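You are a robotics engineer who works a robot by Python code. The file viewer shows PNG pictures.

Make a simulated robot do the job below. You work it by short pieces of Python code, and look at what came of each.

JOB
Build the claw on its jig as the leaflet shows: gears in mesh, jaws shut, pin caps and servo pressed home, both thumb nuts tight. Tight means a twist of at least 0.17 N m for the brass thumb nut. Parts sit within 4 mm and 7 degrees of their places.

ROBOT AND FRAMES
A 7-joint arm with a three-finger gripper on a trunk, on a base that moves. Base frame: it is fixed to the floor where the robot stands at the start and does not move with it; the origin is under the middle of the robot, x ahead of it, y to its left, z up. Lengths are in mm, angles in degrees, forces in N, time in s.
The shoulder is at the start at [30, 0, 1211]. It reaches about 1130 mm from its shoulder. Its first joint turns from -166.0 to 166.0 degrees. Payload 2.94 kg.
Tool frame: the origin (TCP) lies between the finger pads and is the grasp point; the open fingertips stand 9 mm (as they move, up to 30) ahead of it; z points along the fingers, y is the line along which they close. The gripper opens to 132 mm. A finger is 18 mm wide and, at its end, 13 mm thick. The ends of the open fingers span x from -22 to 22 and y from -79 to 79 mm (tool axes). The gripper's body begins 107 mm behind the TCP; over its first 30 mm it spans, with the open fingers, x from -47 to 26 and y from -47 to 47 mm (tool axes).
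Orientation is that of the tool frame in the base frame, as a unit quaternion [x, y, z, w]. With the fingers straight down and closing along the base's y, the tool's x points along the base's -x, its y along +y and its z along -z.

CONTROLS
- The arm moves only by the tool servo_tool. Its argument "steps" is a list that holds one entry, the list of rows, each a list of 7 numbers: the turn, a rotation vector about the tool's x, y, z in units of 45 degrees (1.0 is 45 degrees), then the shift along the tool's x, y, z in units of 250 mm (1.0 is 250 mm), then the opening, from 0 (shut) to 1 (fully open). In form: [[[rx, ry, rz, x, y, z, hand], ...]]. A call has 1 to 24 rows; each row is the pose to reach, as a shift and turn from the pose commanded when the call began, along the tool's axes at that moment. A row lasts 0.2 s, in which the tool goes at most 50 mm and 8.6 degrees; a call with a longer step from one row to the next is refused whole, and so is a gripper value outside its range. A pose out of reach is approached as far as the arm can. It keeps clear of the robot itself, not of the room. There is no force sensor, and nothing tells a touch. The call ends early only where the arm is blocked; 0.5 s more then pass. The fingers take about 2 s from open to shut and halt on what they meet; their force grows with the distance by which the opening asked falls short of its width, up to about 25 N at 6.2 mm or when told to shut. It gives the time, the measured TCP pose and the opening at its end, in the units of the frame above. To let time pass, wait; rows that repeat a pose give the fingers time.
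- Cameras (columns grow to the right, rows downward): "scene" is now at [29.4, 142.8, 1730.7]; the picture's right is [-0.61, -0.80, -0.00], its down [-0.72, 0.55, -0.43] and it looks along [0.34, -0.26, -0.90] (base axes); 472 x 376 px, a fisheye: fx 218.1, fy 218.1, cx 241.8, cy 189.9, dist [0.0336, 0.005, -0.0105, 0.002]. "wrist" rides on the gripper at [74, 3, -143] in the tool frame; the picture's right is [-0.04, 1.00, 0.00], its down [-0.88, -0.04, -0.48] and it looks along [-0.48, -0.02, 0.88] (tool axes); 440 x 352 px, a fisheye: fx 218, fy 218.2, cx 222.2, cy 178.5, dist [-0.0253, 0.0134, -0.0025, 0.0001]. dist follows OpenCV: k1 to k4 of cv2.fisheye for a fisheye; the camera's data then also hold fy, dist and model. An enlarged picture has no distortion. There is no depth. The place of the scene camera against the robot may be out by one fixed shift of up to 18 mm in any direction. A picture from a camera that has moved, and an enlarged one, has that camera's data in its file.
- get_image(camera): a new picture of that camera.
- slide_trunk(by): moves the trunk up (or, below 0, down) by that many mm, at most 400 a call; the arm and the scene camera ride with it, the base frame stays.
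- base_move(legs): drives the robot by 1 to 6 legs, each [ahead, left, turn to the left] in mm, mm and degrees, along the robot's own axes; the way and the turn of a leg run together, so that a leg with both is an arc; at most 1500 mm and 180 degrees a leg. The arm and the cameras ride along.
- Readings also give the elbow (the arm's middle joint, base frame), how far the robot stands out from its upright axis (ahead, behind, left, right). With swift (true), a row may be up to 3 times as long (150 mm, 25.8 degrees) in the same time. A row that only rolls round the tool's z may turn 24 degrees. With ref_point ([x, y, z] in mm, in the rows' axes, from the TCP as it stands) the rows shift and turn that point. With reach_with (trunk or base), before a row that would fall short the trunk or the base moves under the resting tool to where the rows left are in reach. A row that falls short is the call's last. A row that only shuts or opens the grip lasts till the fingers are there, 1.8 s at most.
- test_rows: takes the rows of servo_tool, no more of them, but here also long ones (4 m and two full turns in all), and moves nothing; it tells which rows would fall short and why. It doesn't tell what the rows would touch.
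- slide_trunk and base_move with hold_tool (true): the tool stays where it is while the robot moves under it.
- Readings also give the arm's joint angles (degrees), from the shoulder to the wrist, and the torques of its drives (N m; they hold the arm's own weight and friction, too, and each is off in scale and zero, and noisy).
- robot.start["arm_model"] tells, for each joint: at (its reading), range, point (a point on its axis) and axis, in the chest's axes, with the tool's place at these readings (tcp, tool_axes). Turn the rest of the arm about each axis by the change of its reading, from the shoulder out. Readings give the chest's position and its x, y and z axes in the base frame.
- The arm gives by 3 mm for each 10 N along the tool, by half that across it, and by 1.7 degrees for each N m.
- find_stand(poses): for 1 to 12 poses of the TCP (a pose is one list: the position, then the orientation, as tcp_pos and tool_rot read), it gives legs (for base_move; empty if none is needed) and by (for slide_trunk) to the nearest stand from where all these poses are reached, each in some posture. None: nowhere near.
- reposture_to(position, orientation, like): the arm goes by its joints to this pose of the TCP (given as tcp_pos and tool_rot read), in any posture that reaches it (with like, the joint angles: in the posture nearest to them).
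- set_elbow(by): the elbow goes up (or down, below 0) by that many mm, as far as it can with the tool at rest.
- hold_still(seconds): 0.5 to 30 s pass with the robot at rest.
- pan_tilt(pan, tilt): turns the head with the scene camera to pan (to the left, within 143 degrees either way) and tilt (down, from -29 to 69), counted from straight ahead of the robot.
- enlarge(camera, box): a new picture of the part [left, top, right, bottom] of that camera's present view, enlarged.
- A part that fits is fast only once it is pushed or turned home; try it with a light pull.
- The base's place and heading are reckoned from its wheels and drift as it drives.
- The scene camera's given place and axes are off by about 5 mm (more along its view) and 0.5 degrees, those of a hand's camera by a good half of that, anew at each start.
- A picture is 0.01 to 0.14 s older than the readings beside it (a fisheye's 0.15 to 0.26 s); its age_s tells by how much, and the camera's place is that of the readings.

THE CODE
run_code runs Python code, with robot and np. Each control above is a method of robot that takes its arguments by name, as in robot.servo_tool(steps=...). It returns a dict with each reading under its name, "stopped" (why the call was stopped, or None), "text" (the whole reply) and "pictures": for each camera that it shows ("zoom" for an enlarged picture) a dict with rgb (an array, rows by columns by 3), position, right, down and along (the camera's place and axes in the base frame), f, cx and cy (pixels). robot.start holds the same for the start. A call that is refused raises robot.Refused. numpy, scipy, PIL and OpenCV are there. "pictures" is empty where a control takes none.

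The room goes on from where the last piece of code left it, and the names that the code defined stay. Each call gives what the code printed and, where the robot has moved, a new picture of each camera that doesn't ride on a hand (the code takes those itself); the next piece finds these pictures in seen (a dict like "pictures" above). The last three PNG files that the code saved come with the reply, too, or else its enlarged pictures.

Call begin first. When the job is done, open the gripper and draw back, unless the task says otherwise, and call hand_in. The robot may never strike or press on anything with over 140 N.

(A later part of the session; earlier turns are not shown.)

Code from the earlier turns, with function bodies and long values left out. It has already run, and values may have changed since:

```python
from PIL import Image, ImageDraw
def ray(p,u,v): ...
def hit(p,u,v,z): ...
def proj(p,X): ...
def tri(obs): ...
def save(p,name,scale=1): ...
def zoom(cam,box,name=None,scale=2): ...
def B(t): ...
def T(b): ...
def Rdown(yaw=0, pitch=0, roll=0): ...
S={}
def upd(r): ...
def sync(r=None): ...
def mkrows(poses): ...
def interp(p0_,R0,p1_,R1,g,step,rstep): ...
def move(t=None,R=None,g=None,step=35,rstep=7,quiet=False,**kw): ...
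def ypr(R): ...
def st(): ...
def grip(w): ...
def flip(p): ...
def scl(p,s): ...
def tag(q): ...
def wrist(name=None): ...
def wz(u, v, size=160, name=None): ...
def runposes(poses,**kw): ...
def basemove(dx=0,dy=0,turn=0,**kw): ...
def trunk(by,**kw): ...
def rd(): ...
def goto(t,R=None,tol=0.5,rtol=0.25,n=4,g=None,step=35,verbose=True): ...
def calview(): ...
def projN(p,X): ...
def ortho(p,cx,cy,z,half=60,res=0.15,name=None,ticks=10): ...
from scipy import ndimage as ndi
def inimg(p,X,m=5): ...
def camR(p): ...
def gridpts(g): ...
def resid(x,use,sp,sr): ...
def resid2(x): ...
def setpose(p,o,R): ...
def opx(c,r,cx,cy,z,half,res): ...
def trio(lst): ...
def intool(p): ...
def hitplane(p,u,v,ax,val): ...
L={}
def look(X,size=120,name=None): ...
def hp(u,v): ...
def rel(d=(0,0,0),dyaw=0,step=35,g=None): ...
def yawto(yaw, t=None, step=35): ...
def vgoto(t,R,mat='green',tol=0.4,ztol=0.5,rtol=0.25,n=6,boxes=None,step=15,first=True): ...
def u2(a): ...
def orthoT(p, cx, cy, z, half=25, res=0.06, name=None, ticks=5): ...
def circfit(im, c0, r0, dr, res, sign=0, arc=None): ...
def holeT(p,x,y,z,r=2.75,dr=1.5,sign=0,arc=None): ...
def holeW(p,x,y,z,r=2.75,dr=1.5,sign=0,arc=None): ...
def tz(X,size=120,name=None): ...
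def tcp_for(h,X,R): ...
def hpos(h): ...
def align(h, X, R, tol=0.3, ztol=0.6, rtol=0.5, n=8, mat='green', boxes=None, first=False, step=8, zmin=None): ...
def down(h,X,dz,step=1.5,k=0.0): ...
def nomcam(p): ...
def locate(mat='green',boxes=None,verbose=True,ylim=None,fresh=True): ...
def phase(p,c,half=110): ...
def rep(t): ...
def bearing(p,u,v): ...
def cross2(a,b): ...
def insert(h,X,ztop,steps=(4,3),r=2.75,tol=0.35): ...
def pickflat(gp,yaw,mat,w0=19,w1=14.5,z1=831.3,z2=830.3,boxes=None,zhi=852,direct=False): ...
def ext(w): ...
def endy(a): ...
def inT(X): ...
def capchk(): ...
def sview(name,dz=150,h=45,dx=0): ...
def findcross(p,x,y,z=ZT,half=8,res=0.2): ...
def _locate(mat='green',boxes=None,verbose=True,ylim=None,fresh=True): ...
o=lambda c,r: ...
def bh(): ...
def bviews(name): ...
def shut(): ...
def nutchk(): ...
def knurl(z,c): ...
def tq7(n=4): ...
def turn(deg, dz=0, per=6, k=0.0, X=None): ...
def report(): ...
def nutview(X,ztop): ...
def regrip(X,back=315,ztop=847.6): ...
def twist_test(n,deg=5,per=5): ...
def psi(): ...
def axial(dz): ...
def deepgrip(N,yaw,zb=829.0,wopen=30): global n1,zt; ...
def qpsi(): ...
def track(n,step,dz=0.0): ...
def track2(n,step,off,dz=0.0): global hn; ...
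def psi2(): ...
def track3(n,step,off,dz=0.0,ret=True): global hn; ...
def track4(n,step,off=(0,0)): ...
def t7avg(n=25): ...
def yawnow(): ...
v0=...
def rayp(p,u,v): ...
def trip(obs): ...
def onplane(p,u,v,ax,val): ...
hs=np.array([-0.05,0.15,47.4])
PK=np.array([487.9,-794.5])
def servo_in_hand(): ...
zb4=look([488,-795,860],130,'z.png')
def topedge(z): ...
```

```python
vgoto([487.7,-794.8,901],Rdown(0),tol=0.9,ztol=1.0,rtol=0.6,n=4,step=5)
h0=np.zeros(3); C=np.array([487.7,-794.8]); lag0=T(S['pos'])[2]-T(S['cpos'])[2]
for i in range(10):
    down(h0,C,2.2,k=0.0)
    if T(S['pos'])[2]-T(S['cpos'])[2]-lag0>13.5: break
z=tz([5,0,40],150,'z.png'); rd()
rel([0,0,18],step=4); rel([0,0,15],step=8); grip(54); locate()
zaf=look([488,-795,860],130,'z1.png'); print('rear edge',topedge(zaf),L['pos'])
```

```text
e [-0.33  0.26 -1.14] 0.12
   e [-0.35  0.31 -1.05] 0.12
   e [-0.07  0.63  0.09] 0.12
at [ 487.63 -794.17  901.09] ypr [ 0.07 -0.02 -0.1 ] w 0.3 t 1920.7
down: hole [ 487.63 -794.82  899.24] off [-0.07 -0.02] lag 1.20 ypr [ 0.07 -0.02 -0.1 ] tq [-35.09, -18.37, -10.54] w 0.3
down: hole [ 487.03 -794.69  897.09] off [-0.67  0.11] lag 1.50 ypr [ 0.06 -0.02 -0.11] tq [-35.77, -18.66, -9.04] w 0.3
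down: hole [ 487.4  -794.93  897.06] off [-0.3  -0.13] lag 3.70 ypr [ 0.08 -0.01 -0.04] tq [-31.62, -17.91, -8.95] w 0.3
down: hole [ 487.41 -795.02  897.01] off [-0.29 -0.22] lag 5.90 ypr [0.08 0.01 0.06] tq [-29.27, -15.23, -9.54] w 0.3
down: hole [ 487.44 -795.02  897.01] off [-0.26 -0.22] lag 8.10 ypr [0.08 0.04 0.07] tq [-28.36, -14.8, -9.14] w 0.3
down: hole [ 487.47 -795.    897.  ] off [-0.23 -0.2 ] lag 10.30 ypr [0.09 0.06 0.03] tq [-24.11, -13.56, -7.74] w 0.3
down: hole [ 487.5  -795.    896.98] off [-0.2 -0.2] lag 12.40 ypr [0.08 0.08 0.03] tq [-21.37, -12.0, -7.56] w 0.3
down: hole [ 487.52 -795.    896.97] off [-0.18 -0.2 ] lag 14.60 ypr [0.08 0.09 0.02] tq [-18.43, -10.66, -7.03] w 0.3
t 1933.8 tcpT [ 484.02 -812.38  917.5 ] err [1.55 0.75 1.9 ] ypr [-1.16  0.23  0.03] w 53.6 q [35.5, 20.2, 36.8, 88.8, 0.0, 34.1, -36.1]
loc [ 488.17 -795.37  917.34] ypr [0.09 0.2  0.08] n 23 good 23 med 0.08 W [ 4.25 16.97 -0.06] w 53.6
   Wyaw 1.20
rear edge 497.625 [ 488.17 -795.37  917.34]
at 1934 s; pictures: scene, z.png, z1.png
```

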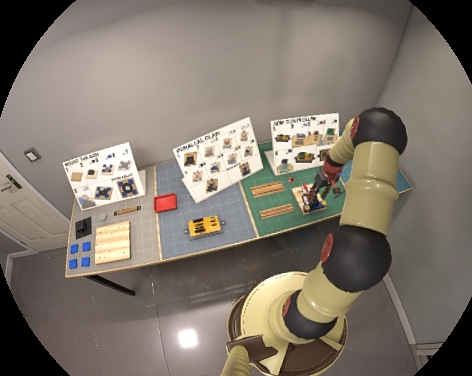

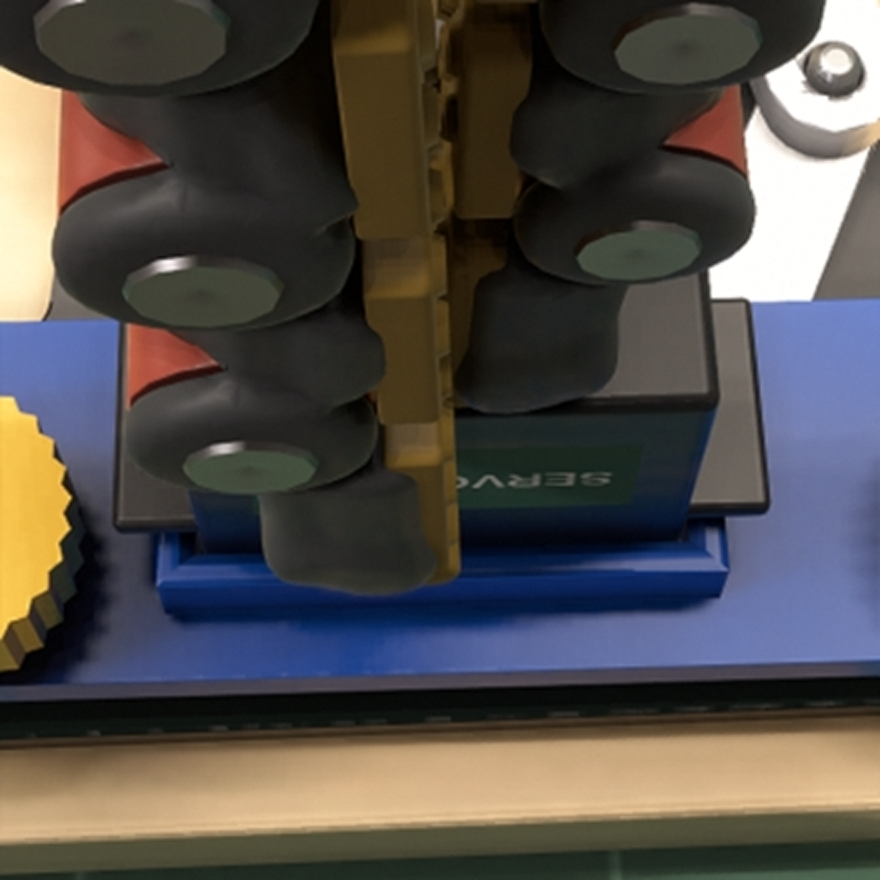

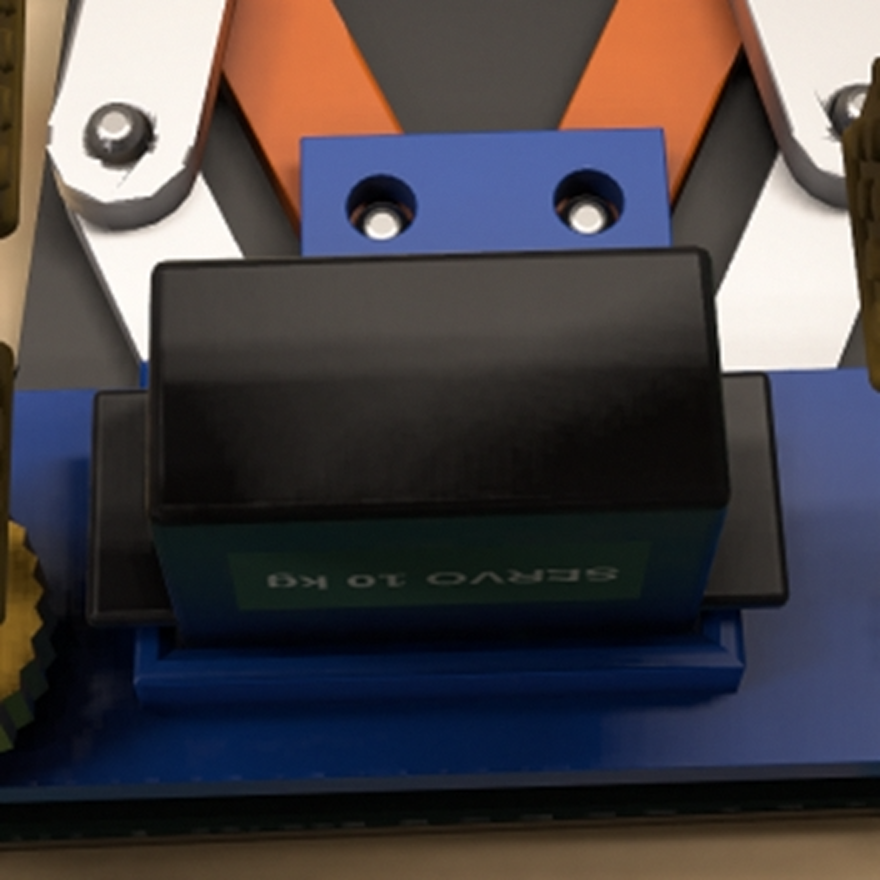

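```python
def edge(z,x,y,zz):
    im=ortho(z,x,y,zz,4,0.05).astype(float).mean(2); pr=im[:,30:130].mean(1); g=np.abs(np.gradient(ndi.gaussian_filter1d(pr,1.5))); k=np.argmax(g)
    return x-(k-(len(pr)-1)/2)*0.05
for z in (zb4,zaf): print('bridge rear',edge(z,524.5,-800,833.8),'servo rear L,R',edge(z,497.5,-782,870.2),edge(z,497.5,-808,870.2))
vgoto([487.7,-794.9,882],Rdown(-0.4),tol=0.6,ztol=1.0,rtol=0.4,n=5,step=8)
grip(45); grip(0); rd(); locate(verbose=False); z0=L['pos'][2]; lag0=T(S['pos'])[2]-T(S['cpos'])[2]; print(L['pos'],lag0,S['r']['joint torques'][1:4],servo_in_hand())
for i in range(3):
    down(h0,C,-1.2,k=0.0); print('   rear edge x %.2f'%servo_in_hand())
    if L['pos'][2]>z0+0.8: break
z=tz([5,0,40],130,'z.png')
```

```text
bridge rear 524.475 servo rear L,R 497.425 497.275
bridge rear 524.525 servo rear L,R 497.725 497.625
   e [-0.21  1.52 -1.7 ] 0.35
   e [-0.33 -0.28 -0.67] 0.23
at [ 487.37 -795.18  881.33] ypr [-0.44  0.02  0.22] w 53.6 t 1937.6
t 1938.4 tcpT [ 483.59 -811.41  881.4 ] err [ 1.41  2.46 -0.22] ypr [-1.62  0.08  0.24] w 44.9 q [35.6, 23.4, 38.2, 87.5, 0.4, 30.9, -36.0]
t 1940.0 tcpT [ 482.08 -811.87  882.5 ] err [-0.1   2.    0.88] ypr [-1.62 -0.02  0.11] w 40.7 q [35.6, 23.4, 38.1, 87.4, 0.2, 30.9, -35.8]
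[ 487.8  -795.18  881.87] 0.8841448008664656 [-33.34, -17.39, -9.57] -9.675
down: hole [ 487.8  -795.16  881.87] off [ 0.1  -0.36] lag -0.32 ypr [-0.42  0.12  0.15] tq [-38.63, -19.0, -9.7] w 40.7
   rear edge x -9.68
down: hole [ 487.79 -795.15  881.88] off [ 0.09 -0.35] lag -1.52 ypr [-0.42  0.12  0.14] tq [-39.46, -19.55, -9.89] w 40.7
   rear edge x -9.68
down: hole [ 487.28 -794.93  886.  ] off [-0.42 -0.13] lag -1.22 ypr [-0.41 -0.02 -0.23] tq [-34.79, -18.66, -9.56] w 40.7
   rear edge x -9.68
at 1944 s; pictures: scene, z.png
```

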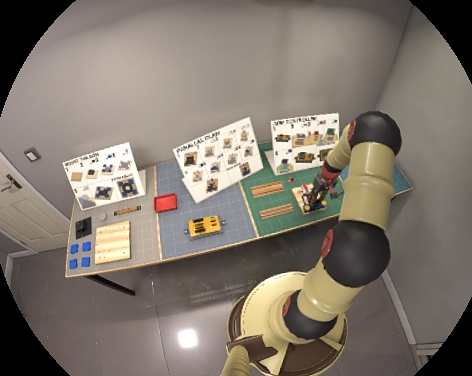

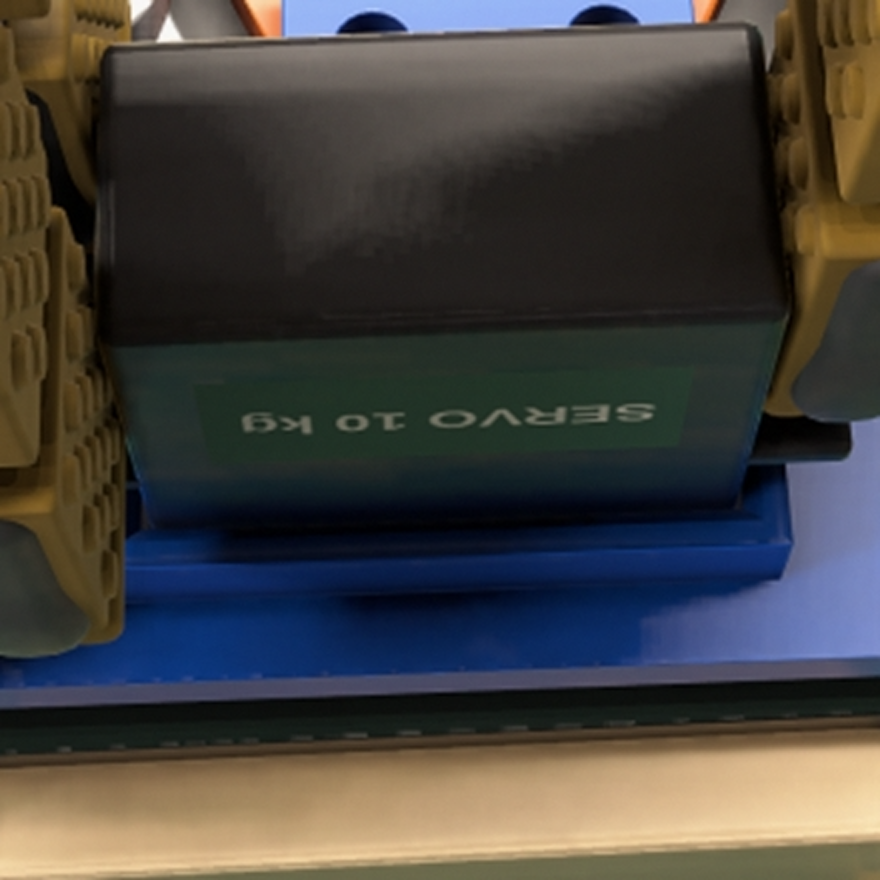

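```python
C=np.array([487.75,-794.95])
for i in range(12):
    down(h0,C,1.5,k=0.4 if L['pos'][2]>883 else 0.0)
    if T(S['pos'])[2]-T(S['cpos'])[2]>8.2: break
rd(); rd(); print('rear edge x %.2f'%servo_in_hand())
lag=T(S['pos'])[2]-T(S['cpos'])[2]
down(h0,C,-(lag-1.0)); down(h0,C,-1.0); down(h0,C,-0.8)
z=tz([5,0,40],130,'z.png')
```

```text
down: hole [ 487.35 -795.46  883.98] off [-0.4  -0.51] lag -1.12 ypr [-0.42  0.11  0.04] tq [-35.01, -18.28, -9.93] w 40.7
down: hole [ 487.38 -795.56  882.31] off [-0.37 -0.61] lag -0.52 ypr [-0.43  0.14  0.11] tq [-36.04, -19.29, -9.75] w 40.7
down: hole [ 487.38 -795.6   881.58] off [-0.37 -0.65] lag 1.48 ypr [-0.43  0.14  0.15] tq [-36.32, -18.63, -9.12] w 40.7
down: hole [ 487.39 -795.64  881.54] off [-0.36 -0.69] lag 2.98 ypr [-0.43  0.15  0.19] tq [-33.64, -17.23, -10.12] w 40.7
down: hole [ 487.42 -795.66  881.53] off [-0.33 -0.71] lag 4.48 ypr [-0.44  0.17  0.2 ] tq [-32.4, -17.37, -9.59] w 40.7
down: hole [ 487.52 -795.62  881.52] off [-0.23 -0.67] lag 5.98 ypr [-0.45  0.24  0.15] tq [-29.59, -15.5, -9.38] w 40.7
down: hole [ 487.65 -795.66  881.51] off [-0.1  -0.71] lag 7.48 ypr [-0.43  0.26  0.18] tq [-29.55, -15.66, -8.78] w 40.7
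down: hole [ 487.77 -795.66  881.49] off [ 0.02 -0.71] lag 8.98 ypr [-0.44  0.28  0.18] tq [-26.44, -14.23, -9.58] w 40.7
rear edge x -9.68
down: hole [ 487.73 -795.78  881.59] off [-0.02 -0.83] lag 1.10 ypr [-0.44 -0.08  0.34] tq [-37.57, -19.3, -10.01] w 40.7
down: hole [ 487.42 -795.8   882.2 ] off [-0.33 -0.85] lag 0.60 ypr [-0.44 -0.1   0.36] tq [-37.49, -19.76, -11.12] w 40.7
down: hole [ 487.82 -795.57  883.49] off [ 0.07 -0.62] lag 0.10 ypr [-0.44 -0.11  0.13] tq [-36.43, -18.23, -8.61] w 40.7
at 1957 s; pictures: scene, z.png
```

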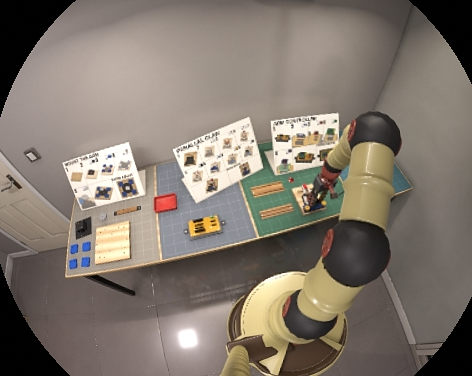

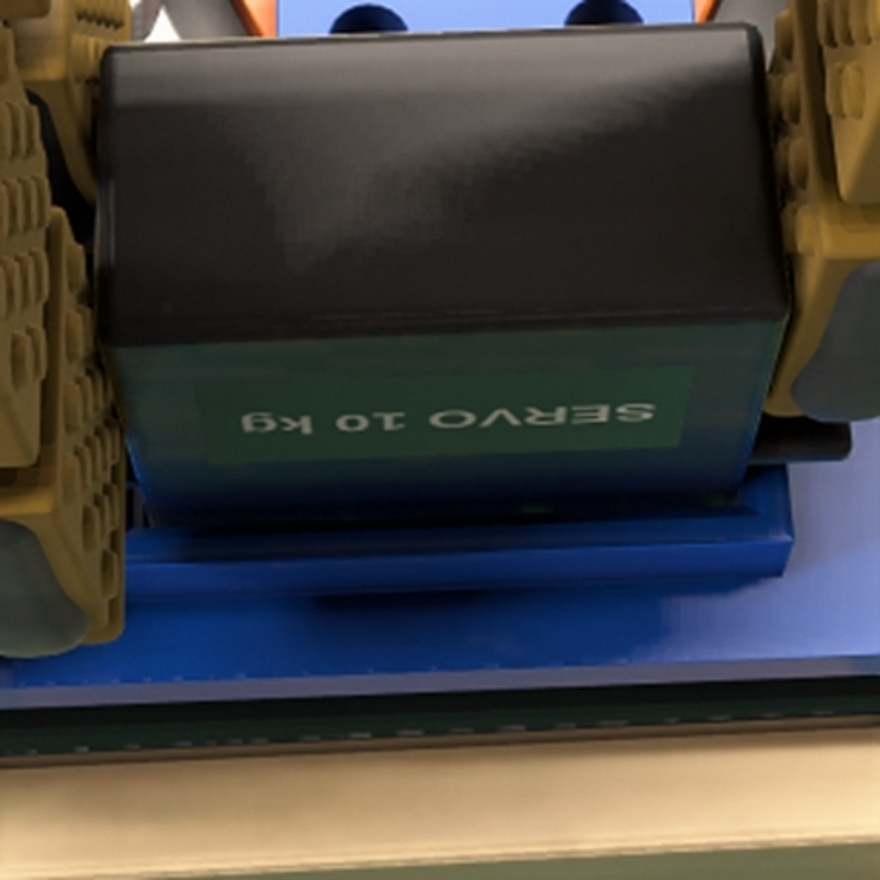

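```python
rel([0,0,6],step=2); rel([0,0,12],step=4); locate(verbose=False)
print('rear edge x %.2f'%servo_in_hand())
hs=np.array([0.12,0.15,47.62]); PK=np.array([487.7,-794.6]); Rs=Rdown(-0.45)
rd(); rd()
align(hs,[*PK,842],Rs,tol=0.4,ztol=0.8,rtol=0.4,n=8,step=5)
for i in range(14):
    down(hs,PK,1.5,k=0.5 if hpos(hs)[2]>835 else 0)
    if T(S['pos'])[2]-T(S['cpos'])[2]>9.8: break
rd(); print('rear edge x %.2f'%servo_in_hand())
z=tz([5,0,40],130,'z.png')
```

```text
rear edge x -9.62
   e [ 0.1  -0.39  0.87] 0.15
   e [-0.5   0.1  -0.17] 0.15
   e [ 0.8   0.18 -0.2 ] 0.15
   e [-0.29 -0.29 -0.14] 0.15
   e [ 0.15  0.02 -1.23] 0.13
   e [ 0.4  -0.34 -0.11] 0.15
   e [-0.3   0.31 -0.05] 0.16
   e [-0.28 -0.44 -0.11] 0.15
point at [ 487.42 -795.04  841.89] tcp [ 487.45 -795.29  889.51] ypr [-0.45 -0.1   0.11] w 40.7 t 1968.4
down: hole [ 487.19 -794.55  840.6 ] off [-0.51  0.05] lag -1.52 ypr [-0.43 -0.17  0.05] tq [-36.4, -17.43, -8.36] w 40.7
down: hole [ 487.29 -794.57  839.33] off [-0.41  0.03] lag 0.08 ypr [-0.43 -0.08  0.02] tq [-35.19, -16.95, -9.35] w 40.7
down: hole [ 487.8  -794.56  838.07] off [0.1  0.04] lag 0.28 ypr [-0.43 -0.09 -0.  ] tq [-35.57, -18.39, -8.81] w 40.7
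down: hole [ 488.01 -794.56  836.86] off [0.31 0.04] lag 0.88 ypr [-0.43 -0.06  0.  ] tq [-35.83, -18.64, -9.16] w 40.7
down: hole [ 487.99 -794.56  834.55] off [0.29 0.04] lag -1.12 ypr [-0.43 -0.06  0.04] tq [-36.8, -19.01, -10.52] w 40.7
down: hole [ 487.6  -794.95  834.24] off [-0.1  -0.35] lag 0.88 ypr [-0.42  0.03  0.14] tq [-33.93, -18.47, -10.26] w 40.7
down: hole [ 487.6  -794.94  834.24] off [-0.1  -0.34] lag 2.38 ypr [-0.42  0.04  0.17] tq [-32.71, -17.37, -9.8] w 40.7
down: hole [ 487.6  -794.94  834.22] off [-0.1  -0.34] lag 3.88 ypr [-0.41  0.06  0.21] tq [-30.81, -16.23, -9.45] w 40.7
down: hole [ 487.61 -794.95  834.21] off [-0.09 -0.35] lag 5.38 ypr [-0.41  0.06  0.23] tq [-29.4, -15.99, -9.27] w 40.7
down: hole [ 487.62 -794.96  834.2 ] off [-0.08 -0.36] lag 6.88 ypr [-0.42  0.09  0.17] tq [-27.28, -14.28, -8.59] w 40.7
down: hole [ 487.63 -794.97  834.18] off [-0.07 -0.37] lag 8.38 ypr [-0.43  0.08  0.17] tq [-24.93, -14.06, -8.28] w 40.7
down: hole [ 487.68 -795.04  834.11] off [-0.02 -0.44] lag 9.78 ypr [-0.46 -0.02  0.07] tq [-22.05, -11.92, -7.77] w 40.7
down: hole [ 487.83 -795.02  833.59] off [ 0.13 -0.42] lag 10.68 ypr [-0.45 -0.08  0.05] tq [-22.45, -11.52, -6.75] w 40.7
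rear edge x -9.97
at 1981 s; pictures: scene, z.png
```

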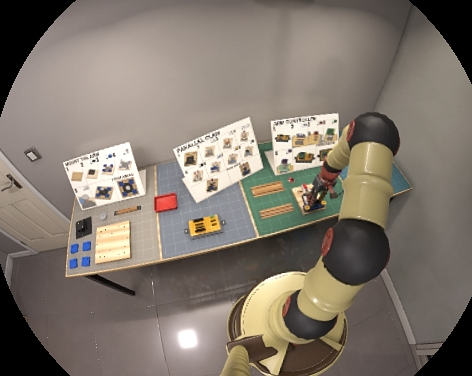

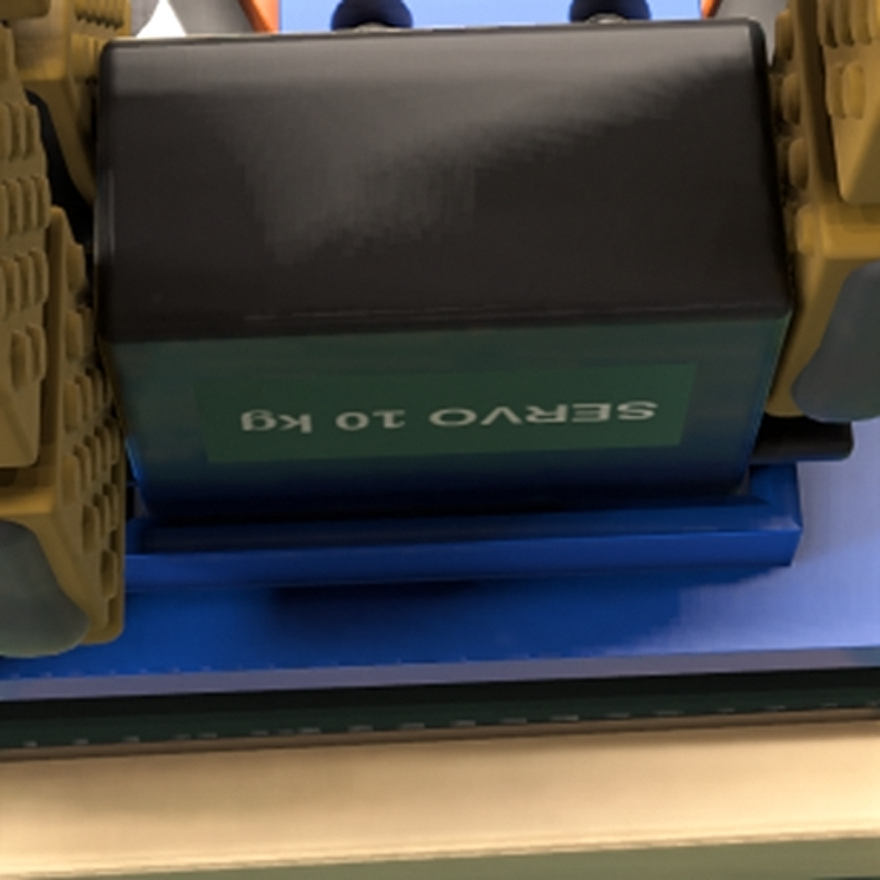

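```python
lag=T(S['pos'])[2]-T(S['cpos'])[2]
down(hs,PK,-(lag-1.0),step=2)
def tq2():
    return np.mean([robot.hold_still(seconds=0.5)['joint torques'][1] for i in range(3)])
z0=L['pos'][2]; print('tq',tq2())
for i in range(4):
    down(hs,PK,-0.8); t=tq2(); print('   tq %.1f'%t,'rear edge x %.2f'%servo_in_hand())
    if t<-38.2 or L['pos'][2]>z0+0.5: break
z=tz([5,0,40],130,'z.png')
```

```text
down: hole [ 487.89 -795.    833.4 ] off [ 0.19 -0.4 ] lag 1.00 ypr [-0.46 -0.13 -0.04] tq [-35.32, -18.18, -7.4] w 40.7
tq -33.90333333333333
down: hole [ 487.89 -794.99  833.4 ] off [ 0.19 -0.39] lag 0.20 ypr [-0.45 -0.17 -0.06] tq [-35.75, -17.66, -7.29] w 40.7
   tq -35.3 rear edge x -9.97
down: hole [ 487.88 -794.98  833.4 ] off [ 0.18 -0.38] lag -0.60 ypr [-0.46 -0.19 -0.05] tq [-35.48, -18.03, -7.41] w 40.7
   tq -35.6 rear edge x -9.97
down: hole [ 487.87 -794.97  833.4 ] off [ 0.17 -0.37] lag -1.40 ypr [-0.46 -0.2  -0.06] tq [-37.66, -18.15, -7.85] w 40.7
   tq -36.5 rear edge x -9.97
down: hole [ 487.86 -794.96  833.41] off [ 0.16 -0.36] lag -2.20 ypr [-0.45 -0.2  -0.07] tq [-38.19, -18.89, -8.57] w 40.7
   tq -37.7 rear edge x -9.97
at 1994 s; pictures: scene, z.png
```

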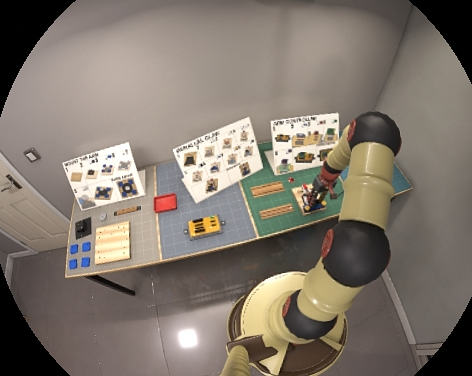

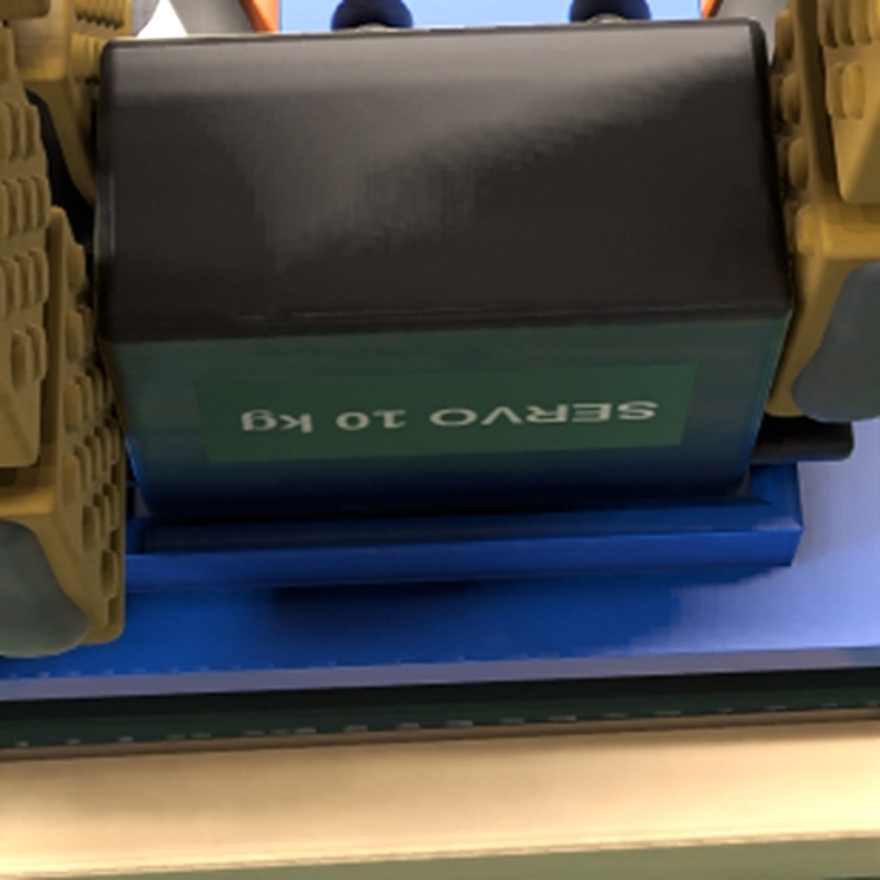

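```python
rel([0,0,-8],step=2); rd(); locate(verbose=False); print(hpos(hs),T(S['pos'])[2]-T(S['cpos'])[2])
rel([0,0,4.5],step=2); locate(verbose=False); print(hpos(hs),T(S['pos'])[2]-T(S['cpos'])[2])
grip(56); rel([0,0,34],step=8); locate()
zfin=look([488,-795,860],130,'z1.png'); print('bridge rear',edge(zfin,524.5,-800,833.8),'servo rear L,R',edge(zfin,497.5,-782,870.2),edge(zfin,497.5,-808,870.2))
rel([0,0,25],step=15); grip(110); move(rep([570,-800,945]),step=20); locate()
z=look([545,-800,830],300); ortho(z,545,-800,835,85,0.2,'o.png')
z=look([605,-801,837],90); ortho(z,605,-801,837,22,0.05,'o1.png',ticks=5)
```

```text
[ 487.87 -794.98  833.37] 5.800000000000182
[ 487.86 -794.96  833.39] 1.300000000000182
t 1998.2 tcpT [ 481.4  -811.03  879.5 ] err [-0.87  1.44  0.2 ] ypr [-1.5  -0.11 -0.02] w 55.8 q [35.6, 23.3, 38.4, 87.7, 0.3, 30.3, -36.0]
loc [ 487.87 -794.98  913.05] ypr [-0.44 -0.11  0.05] n 25 good 25 med 0.09 W [ 5.12 16.79  0.25] w 55.8
   Wyaw 1.06
bridge rear 524.525 servo rear L,R 497.725 497.625
t 2002.3 tcpT [ 481.31 -811.    938.6 ] err [-0.97  1.47  0.3 ] ypr [-1.5  -0.03  0.23] w 109.6 q [35.7, 18.3, 36.0, 89.7, 0.4, 35.9, -36.0]
t 2003.8 tcpT [ 564.46 -815.44  945.2 ] err [-0.42  1.34  0.45] ypr [-1.5   0.21  0.15] w 109.6 q [31.3, 26.6, 31.6, 79.3, 0.2, 42.5, -31.5]
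loc [ 569.87 -796.93  944.59] ypr [-0.46  0.1   0.26] n 38 good 36 med 0.08 W [ 4.75 18.73  0.89] w 109.6
   Wyaw 1.05
at 2004 s; pictures: scene, z1.png, o.png, o1.png
```

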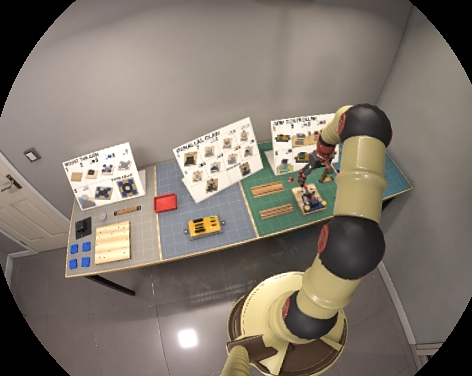

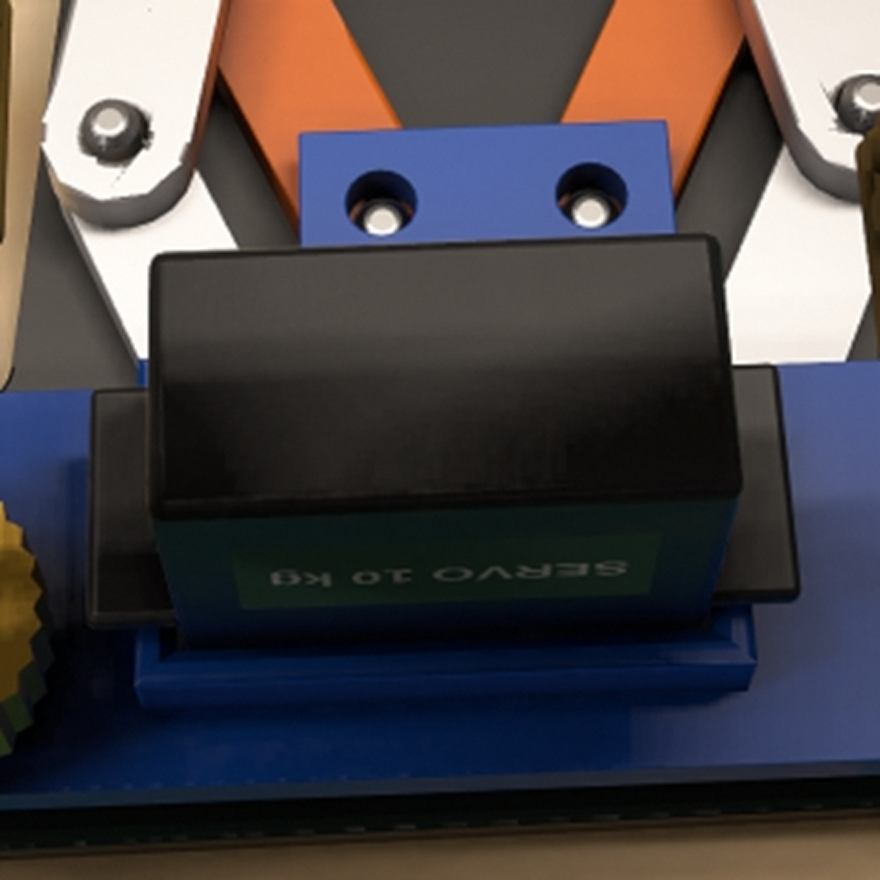

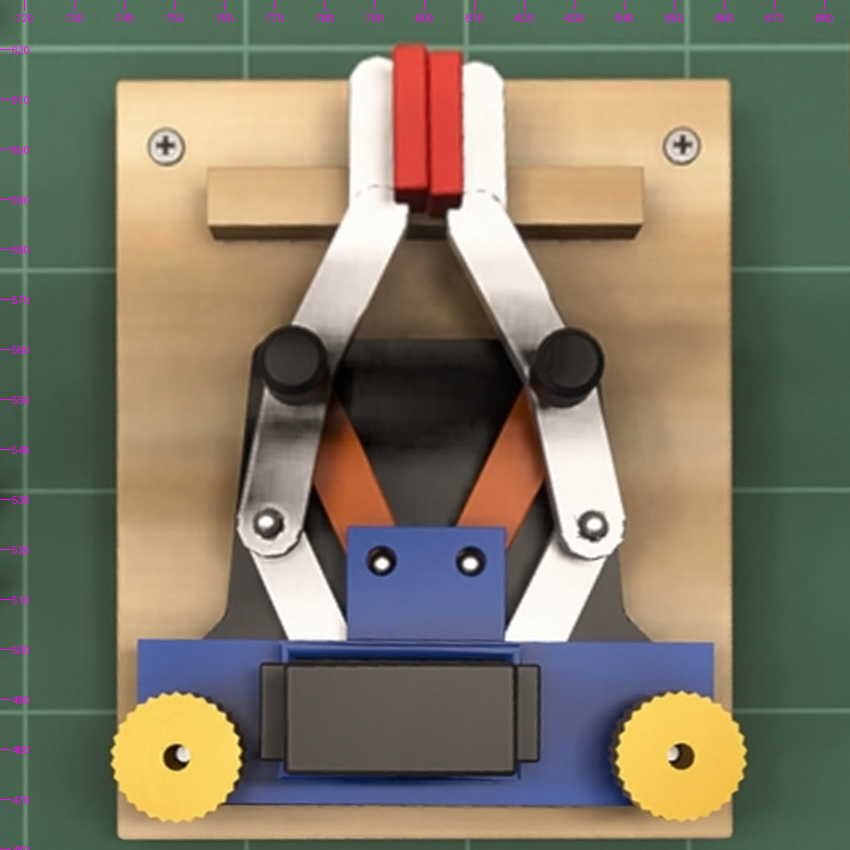

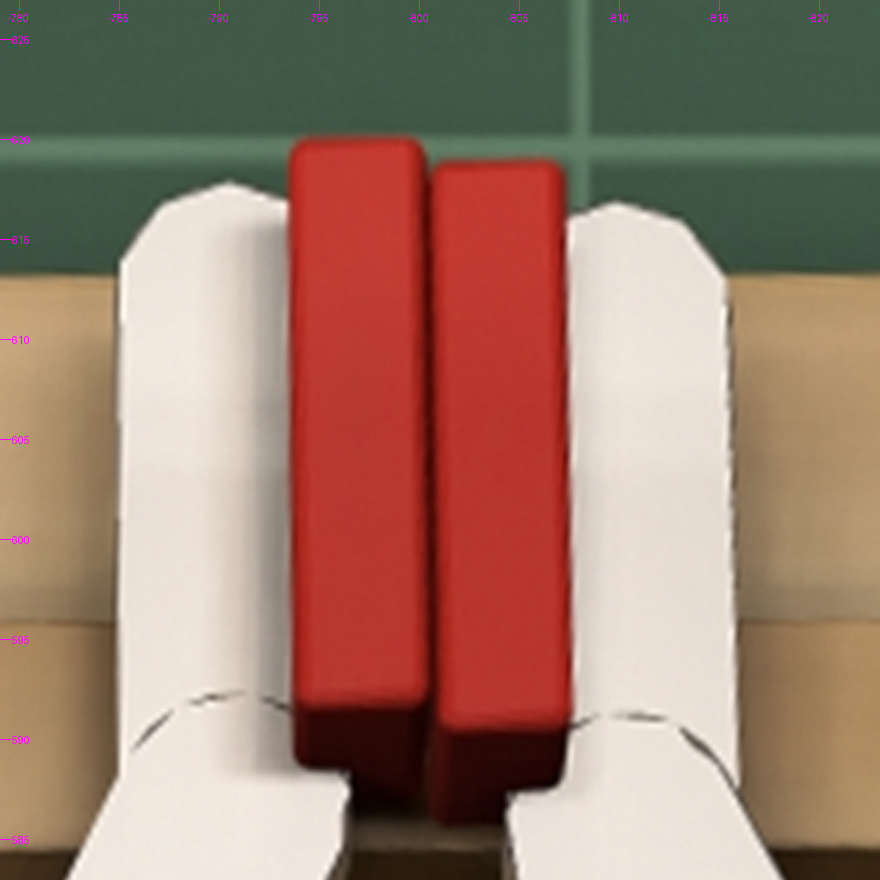

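```python
ca=[look([555.4,-774.3,846],70),look([554.7,-828.2,846],70)]
move(rep([490,-800,945]),step=20); locate()
cb=[look([555.4,-774.3,846],70),look([554.7,-828.2,846],70)]
for a,b,c in zip(ca,cb,[(555.4,-774.3),(554.7,-828.2)]):
    pa=holeW(a,*c,846,r=6.3,dr=1.5,arc=None); pb=holeW(b,*c,846,r=6.3,dr=1.5,arc=None)
ims=[ortho(p,c[0],c[1],846,11,0.05) for pp,c in zip(zip(ca,cb),[(555.4,-774.3),(554.7,-828.2)]) for p in pp]
Image.fromarray(np.vstack([np.hstack(ims[:2]),np.hstack(ims[2:])])).save('caps.png')
zoom('scene',[172,112,268,204],'leaf.png')
wrist('w.png')
```

```text
t 2005.6 tcpT [ 486.83 -818.41  943.2 ] err [ 1.57  0.32 -0.91] ypr [-1.5   0.1   0.13] w 109.6 q [35.8, 18.7, 35.4, 88.7, 0.4, 37.0, -36.2]
loc [ 492.2  -800.55  944.32] ypr [-0.43  0.07  0.25] n 24 good 24 med 0.08 W [ 5.75 17.74  0.82] w 109.6
   Wyaw 1.06
hole T [ 555.42 -774.28  846.  ] r 6.72 e 0.028
hole T [ 555.07 -774.35  846.  ] r 6.73 e 0.044
hole T [ 554.95 -827.25  846.  ] r 6.73 e 0.026
hole T [ 554.63 -827.36  846.  ] r 6.72 e 0.053
at 2006 s; pictures: scene, caps.png, leaf.png, w.png
```

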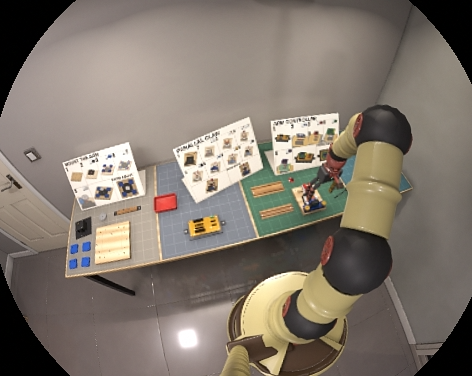

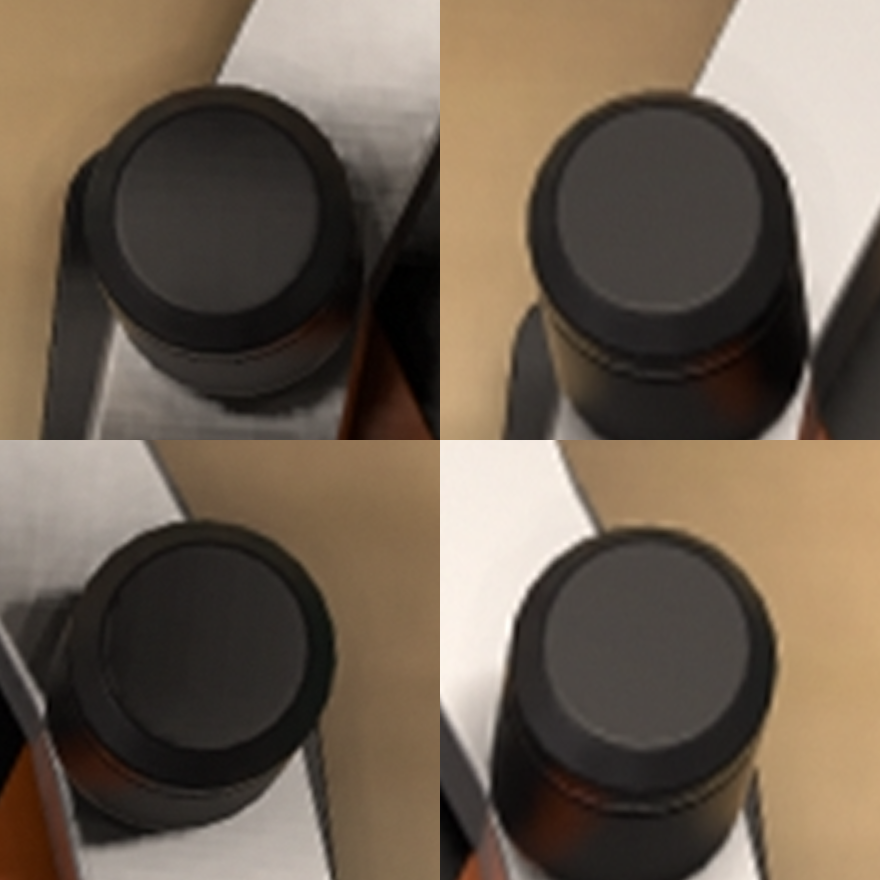

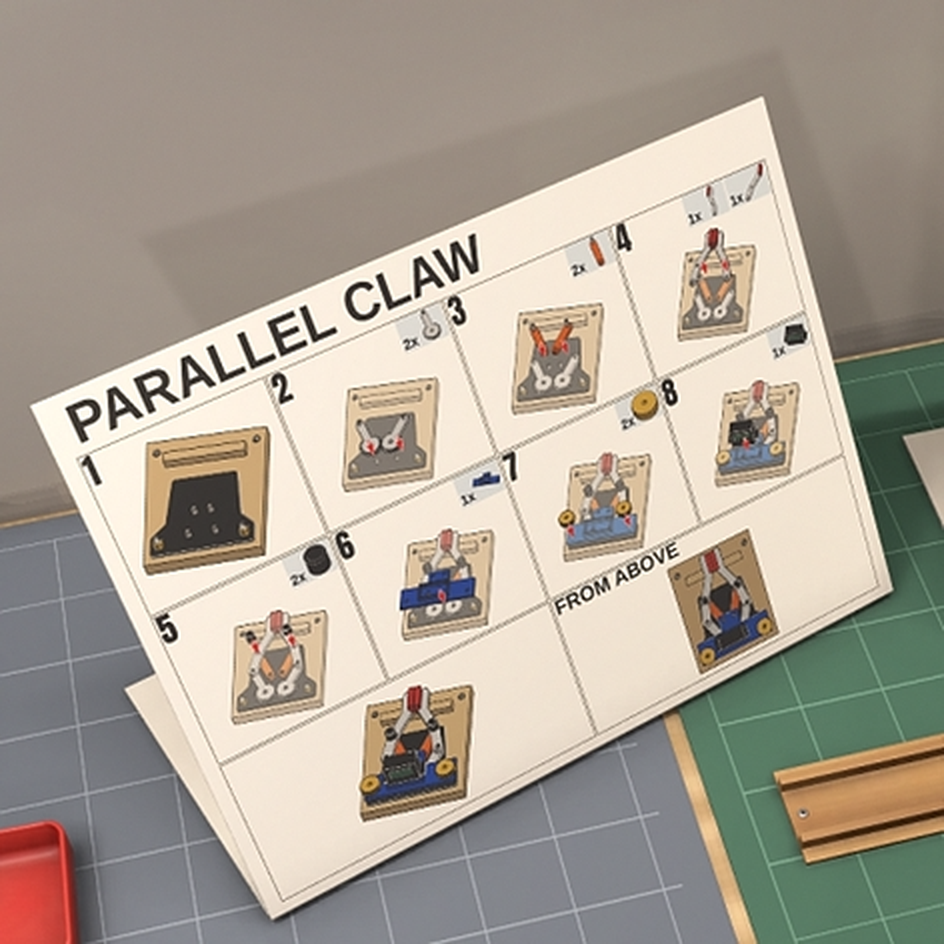

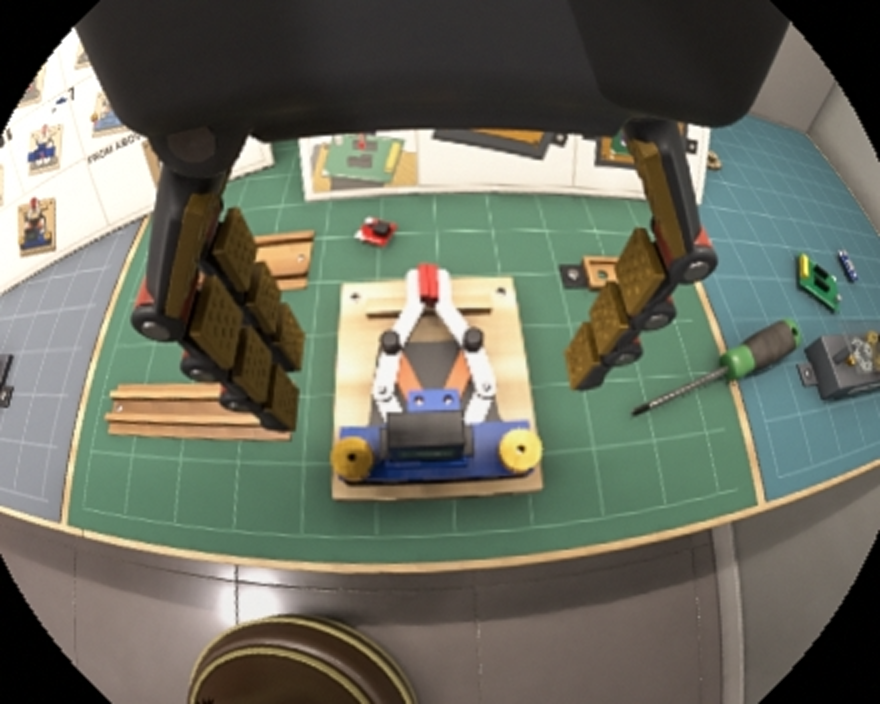

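```python
move(rep([479.4,-848.6,915]),step=15)
v,am,q=psi2(); print('right nut phase now %.2f, at release %.2f, amp %.2f'%(v,v0,am))
grip(132); move(rep([470,-800,1040]),step=30)
robot.hold_still(seconds=5); sync(robot.hold_still(seconds=0.5)); 
wrist('w.png')
ps=robot.get_image(camera='scene')['pictures']['scene']
zoom('scene',[245,160,365,240],'fin.png')
```

```text
t 2007.3 tcpT [ 474.55 -866.03  914.1 ] err [ 0.91  0.31 -0.08] ypr [-1.5   0.08  0.24] w 109.6 q [40.3, 23.6, 35.3, 84.7, 0.5, 36.2, -40.7]
right nut phase now 0.46, at release 0.59, amp 0.12
t 2008.7 tcpT [ 475.18 -865.7   914.4 ] err [1.54 0.63 0.22] ypr [-1.5   0.19  0.26] w 131.7 q [40.2, 23.7, 35.3, 84.6, 0.3, 36.3, -40.6]
t 2010.2 tcpT [ 463.22 -815.43 1040.2 ] err [-0.6   2.    1.27] ypr [-1.62 -0.11 -0.02] w 131.7 q [37.1, 9.6, 31.9, 93.1, 0.1, 45.2, -37.3]
at 2016 s; pictures: scene, w.png, fin.png
```

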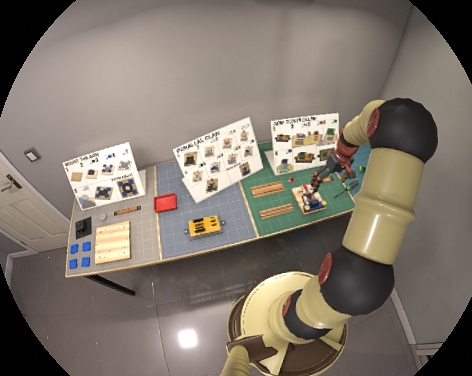

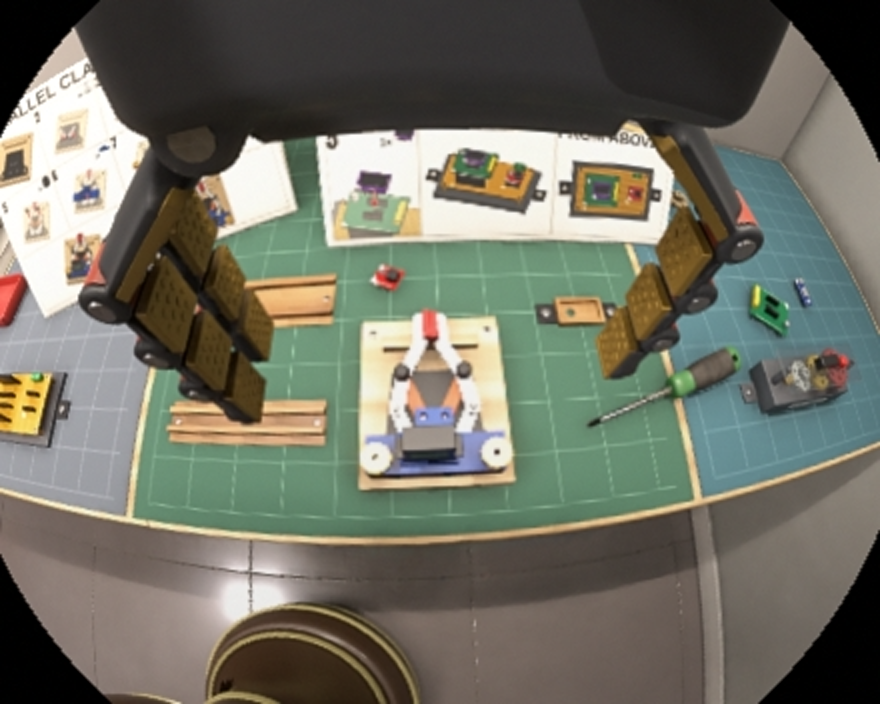

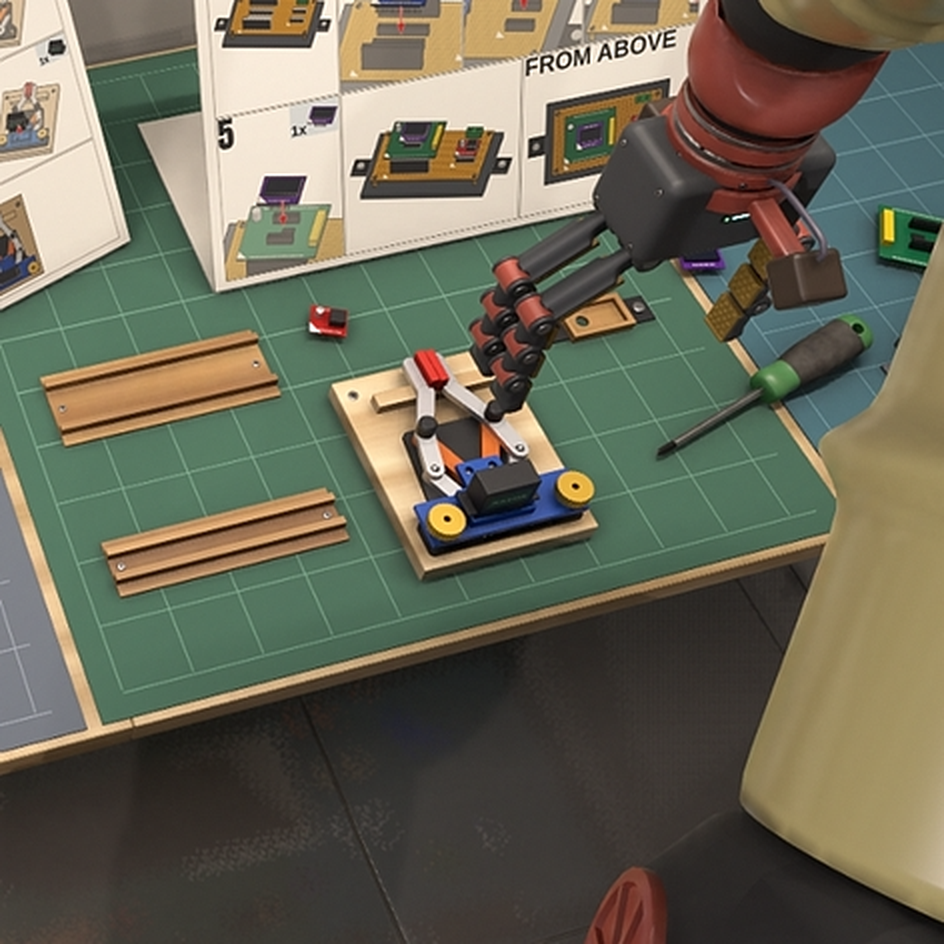

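Request:
hand_in()

```text
Handed in.
```

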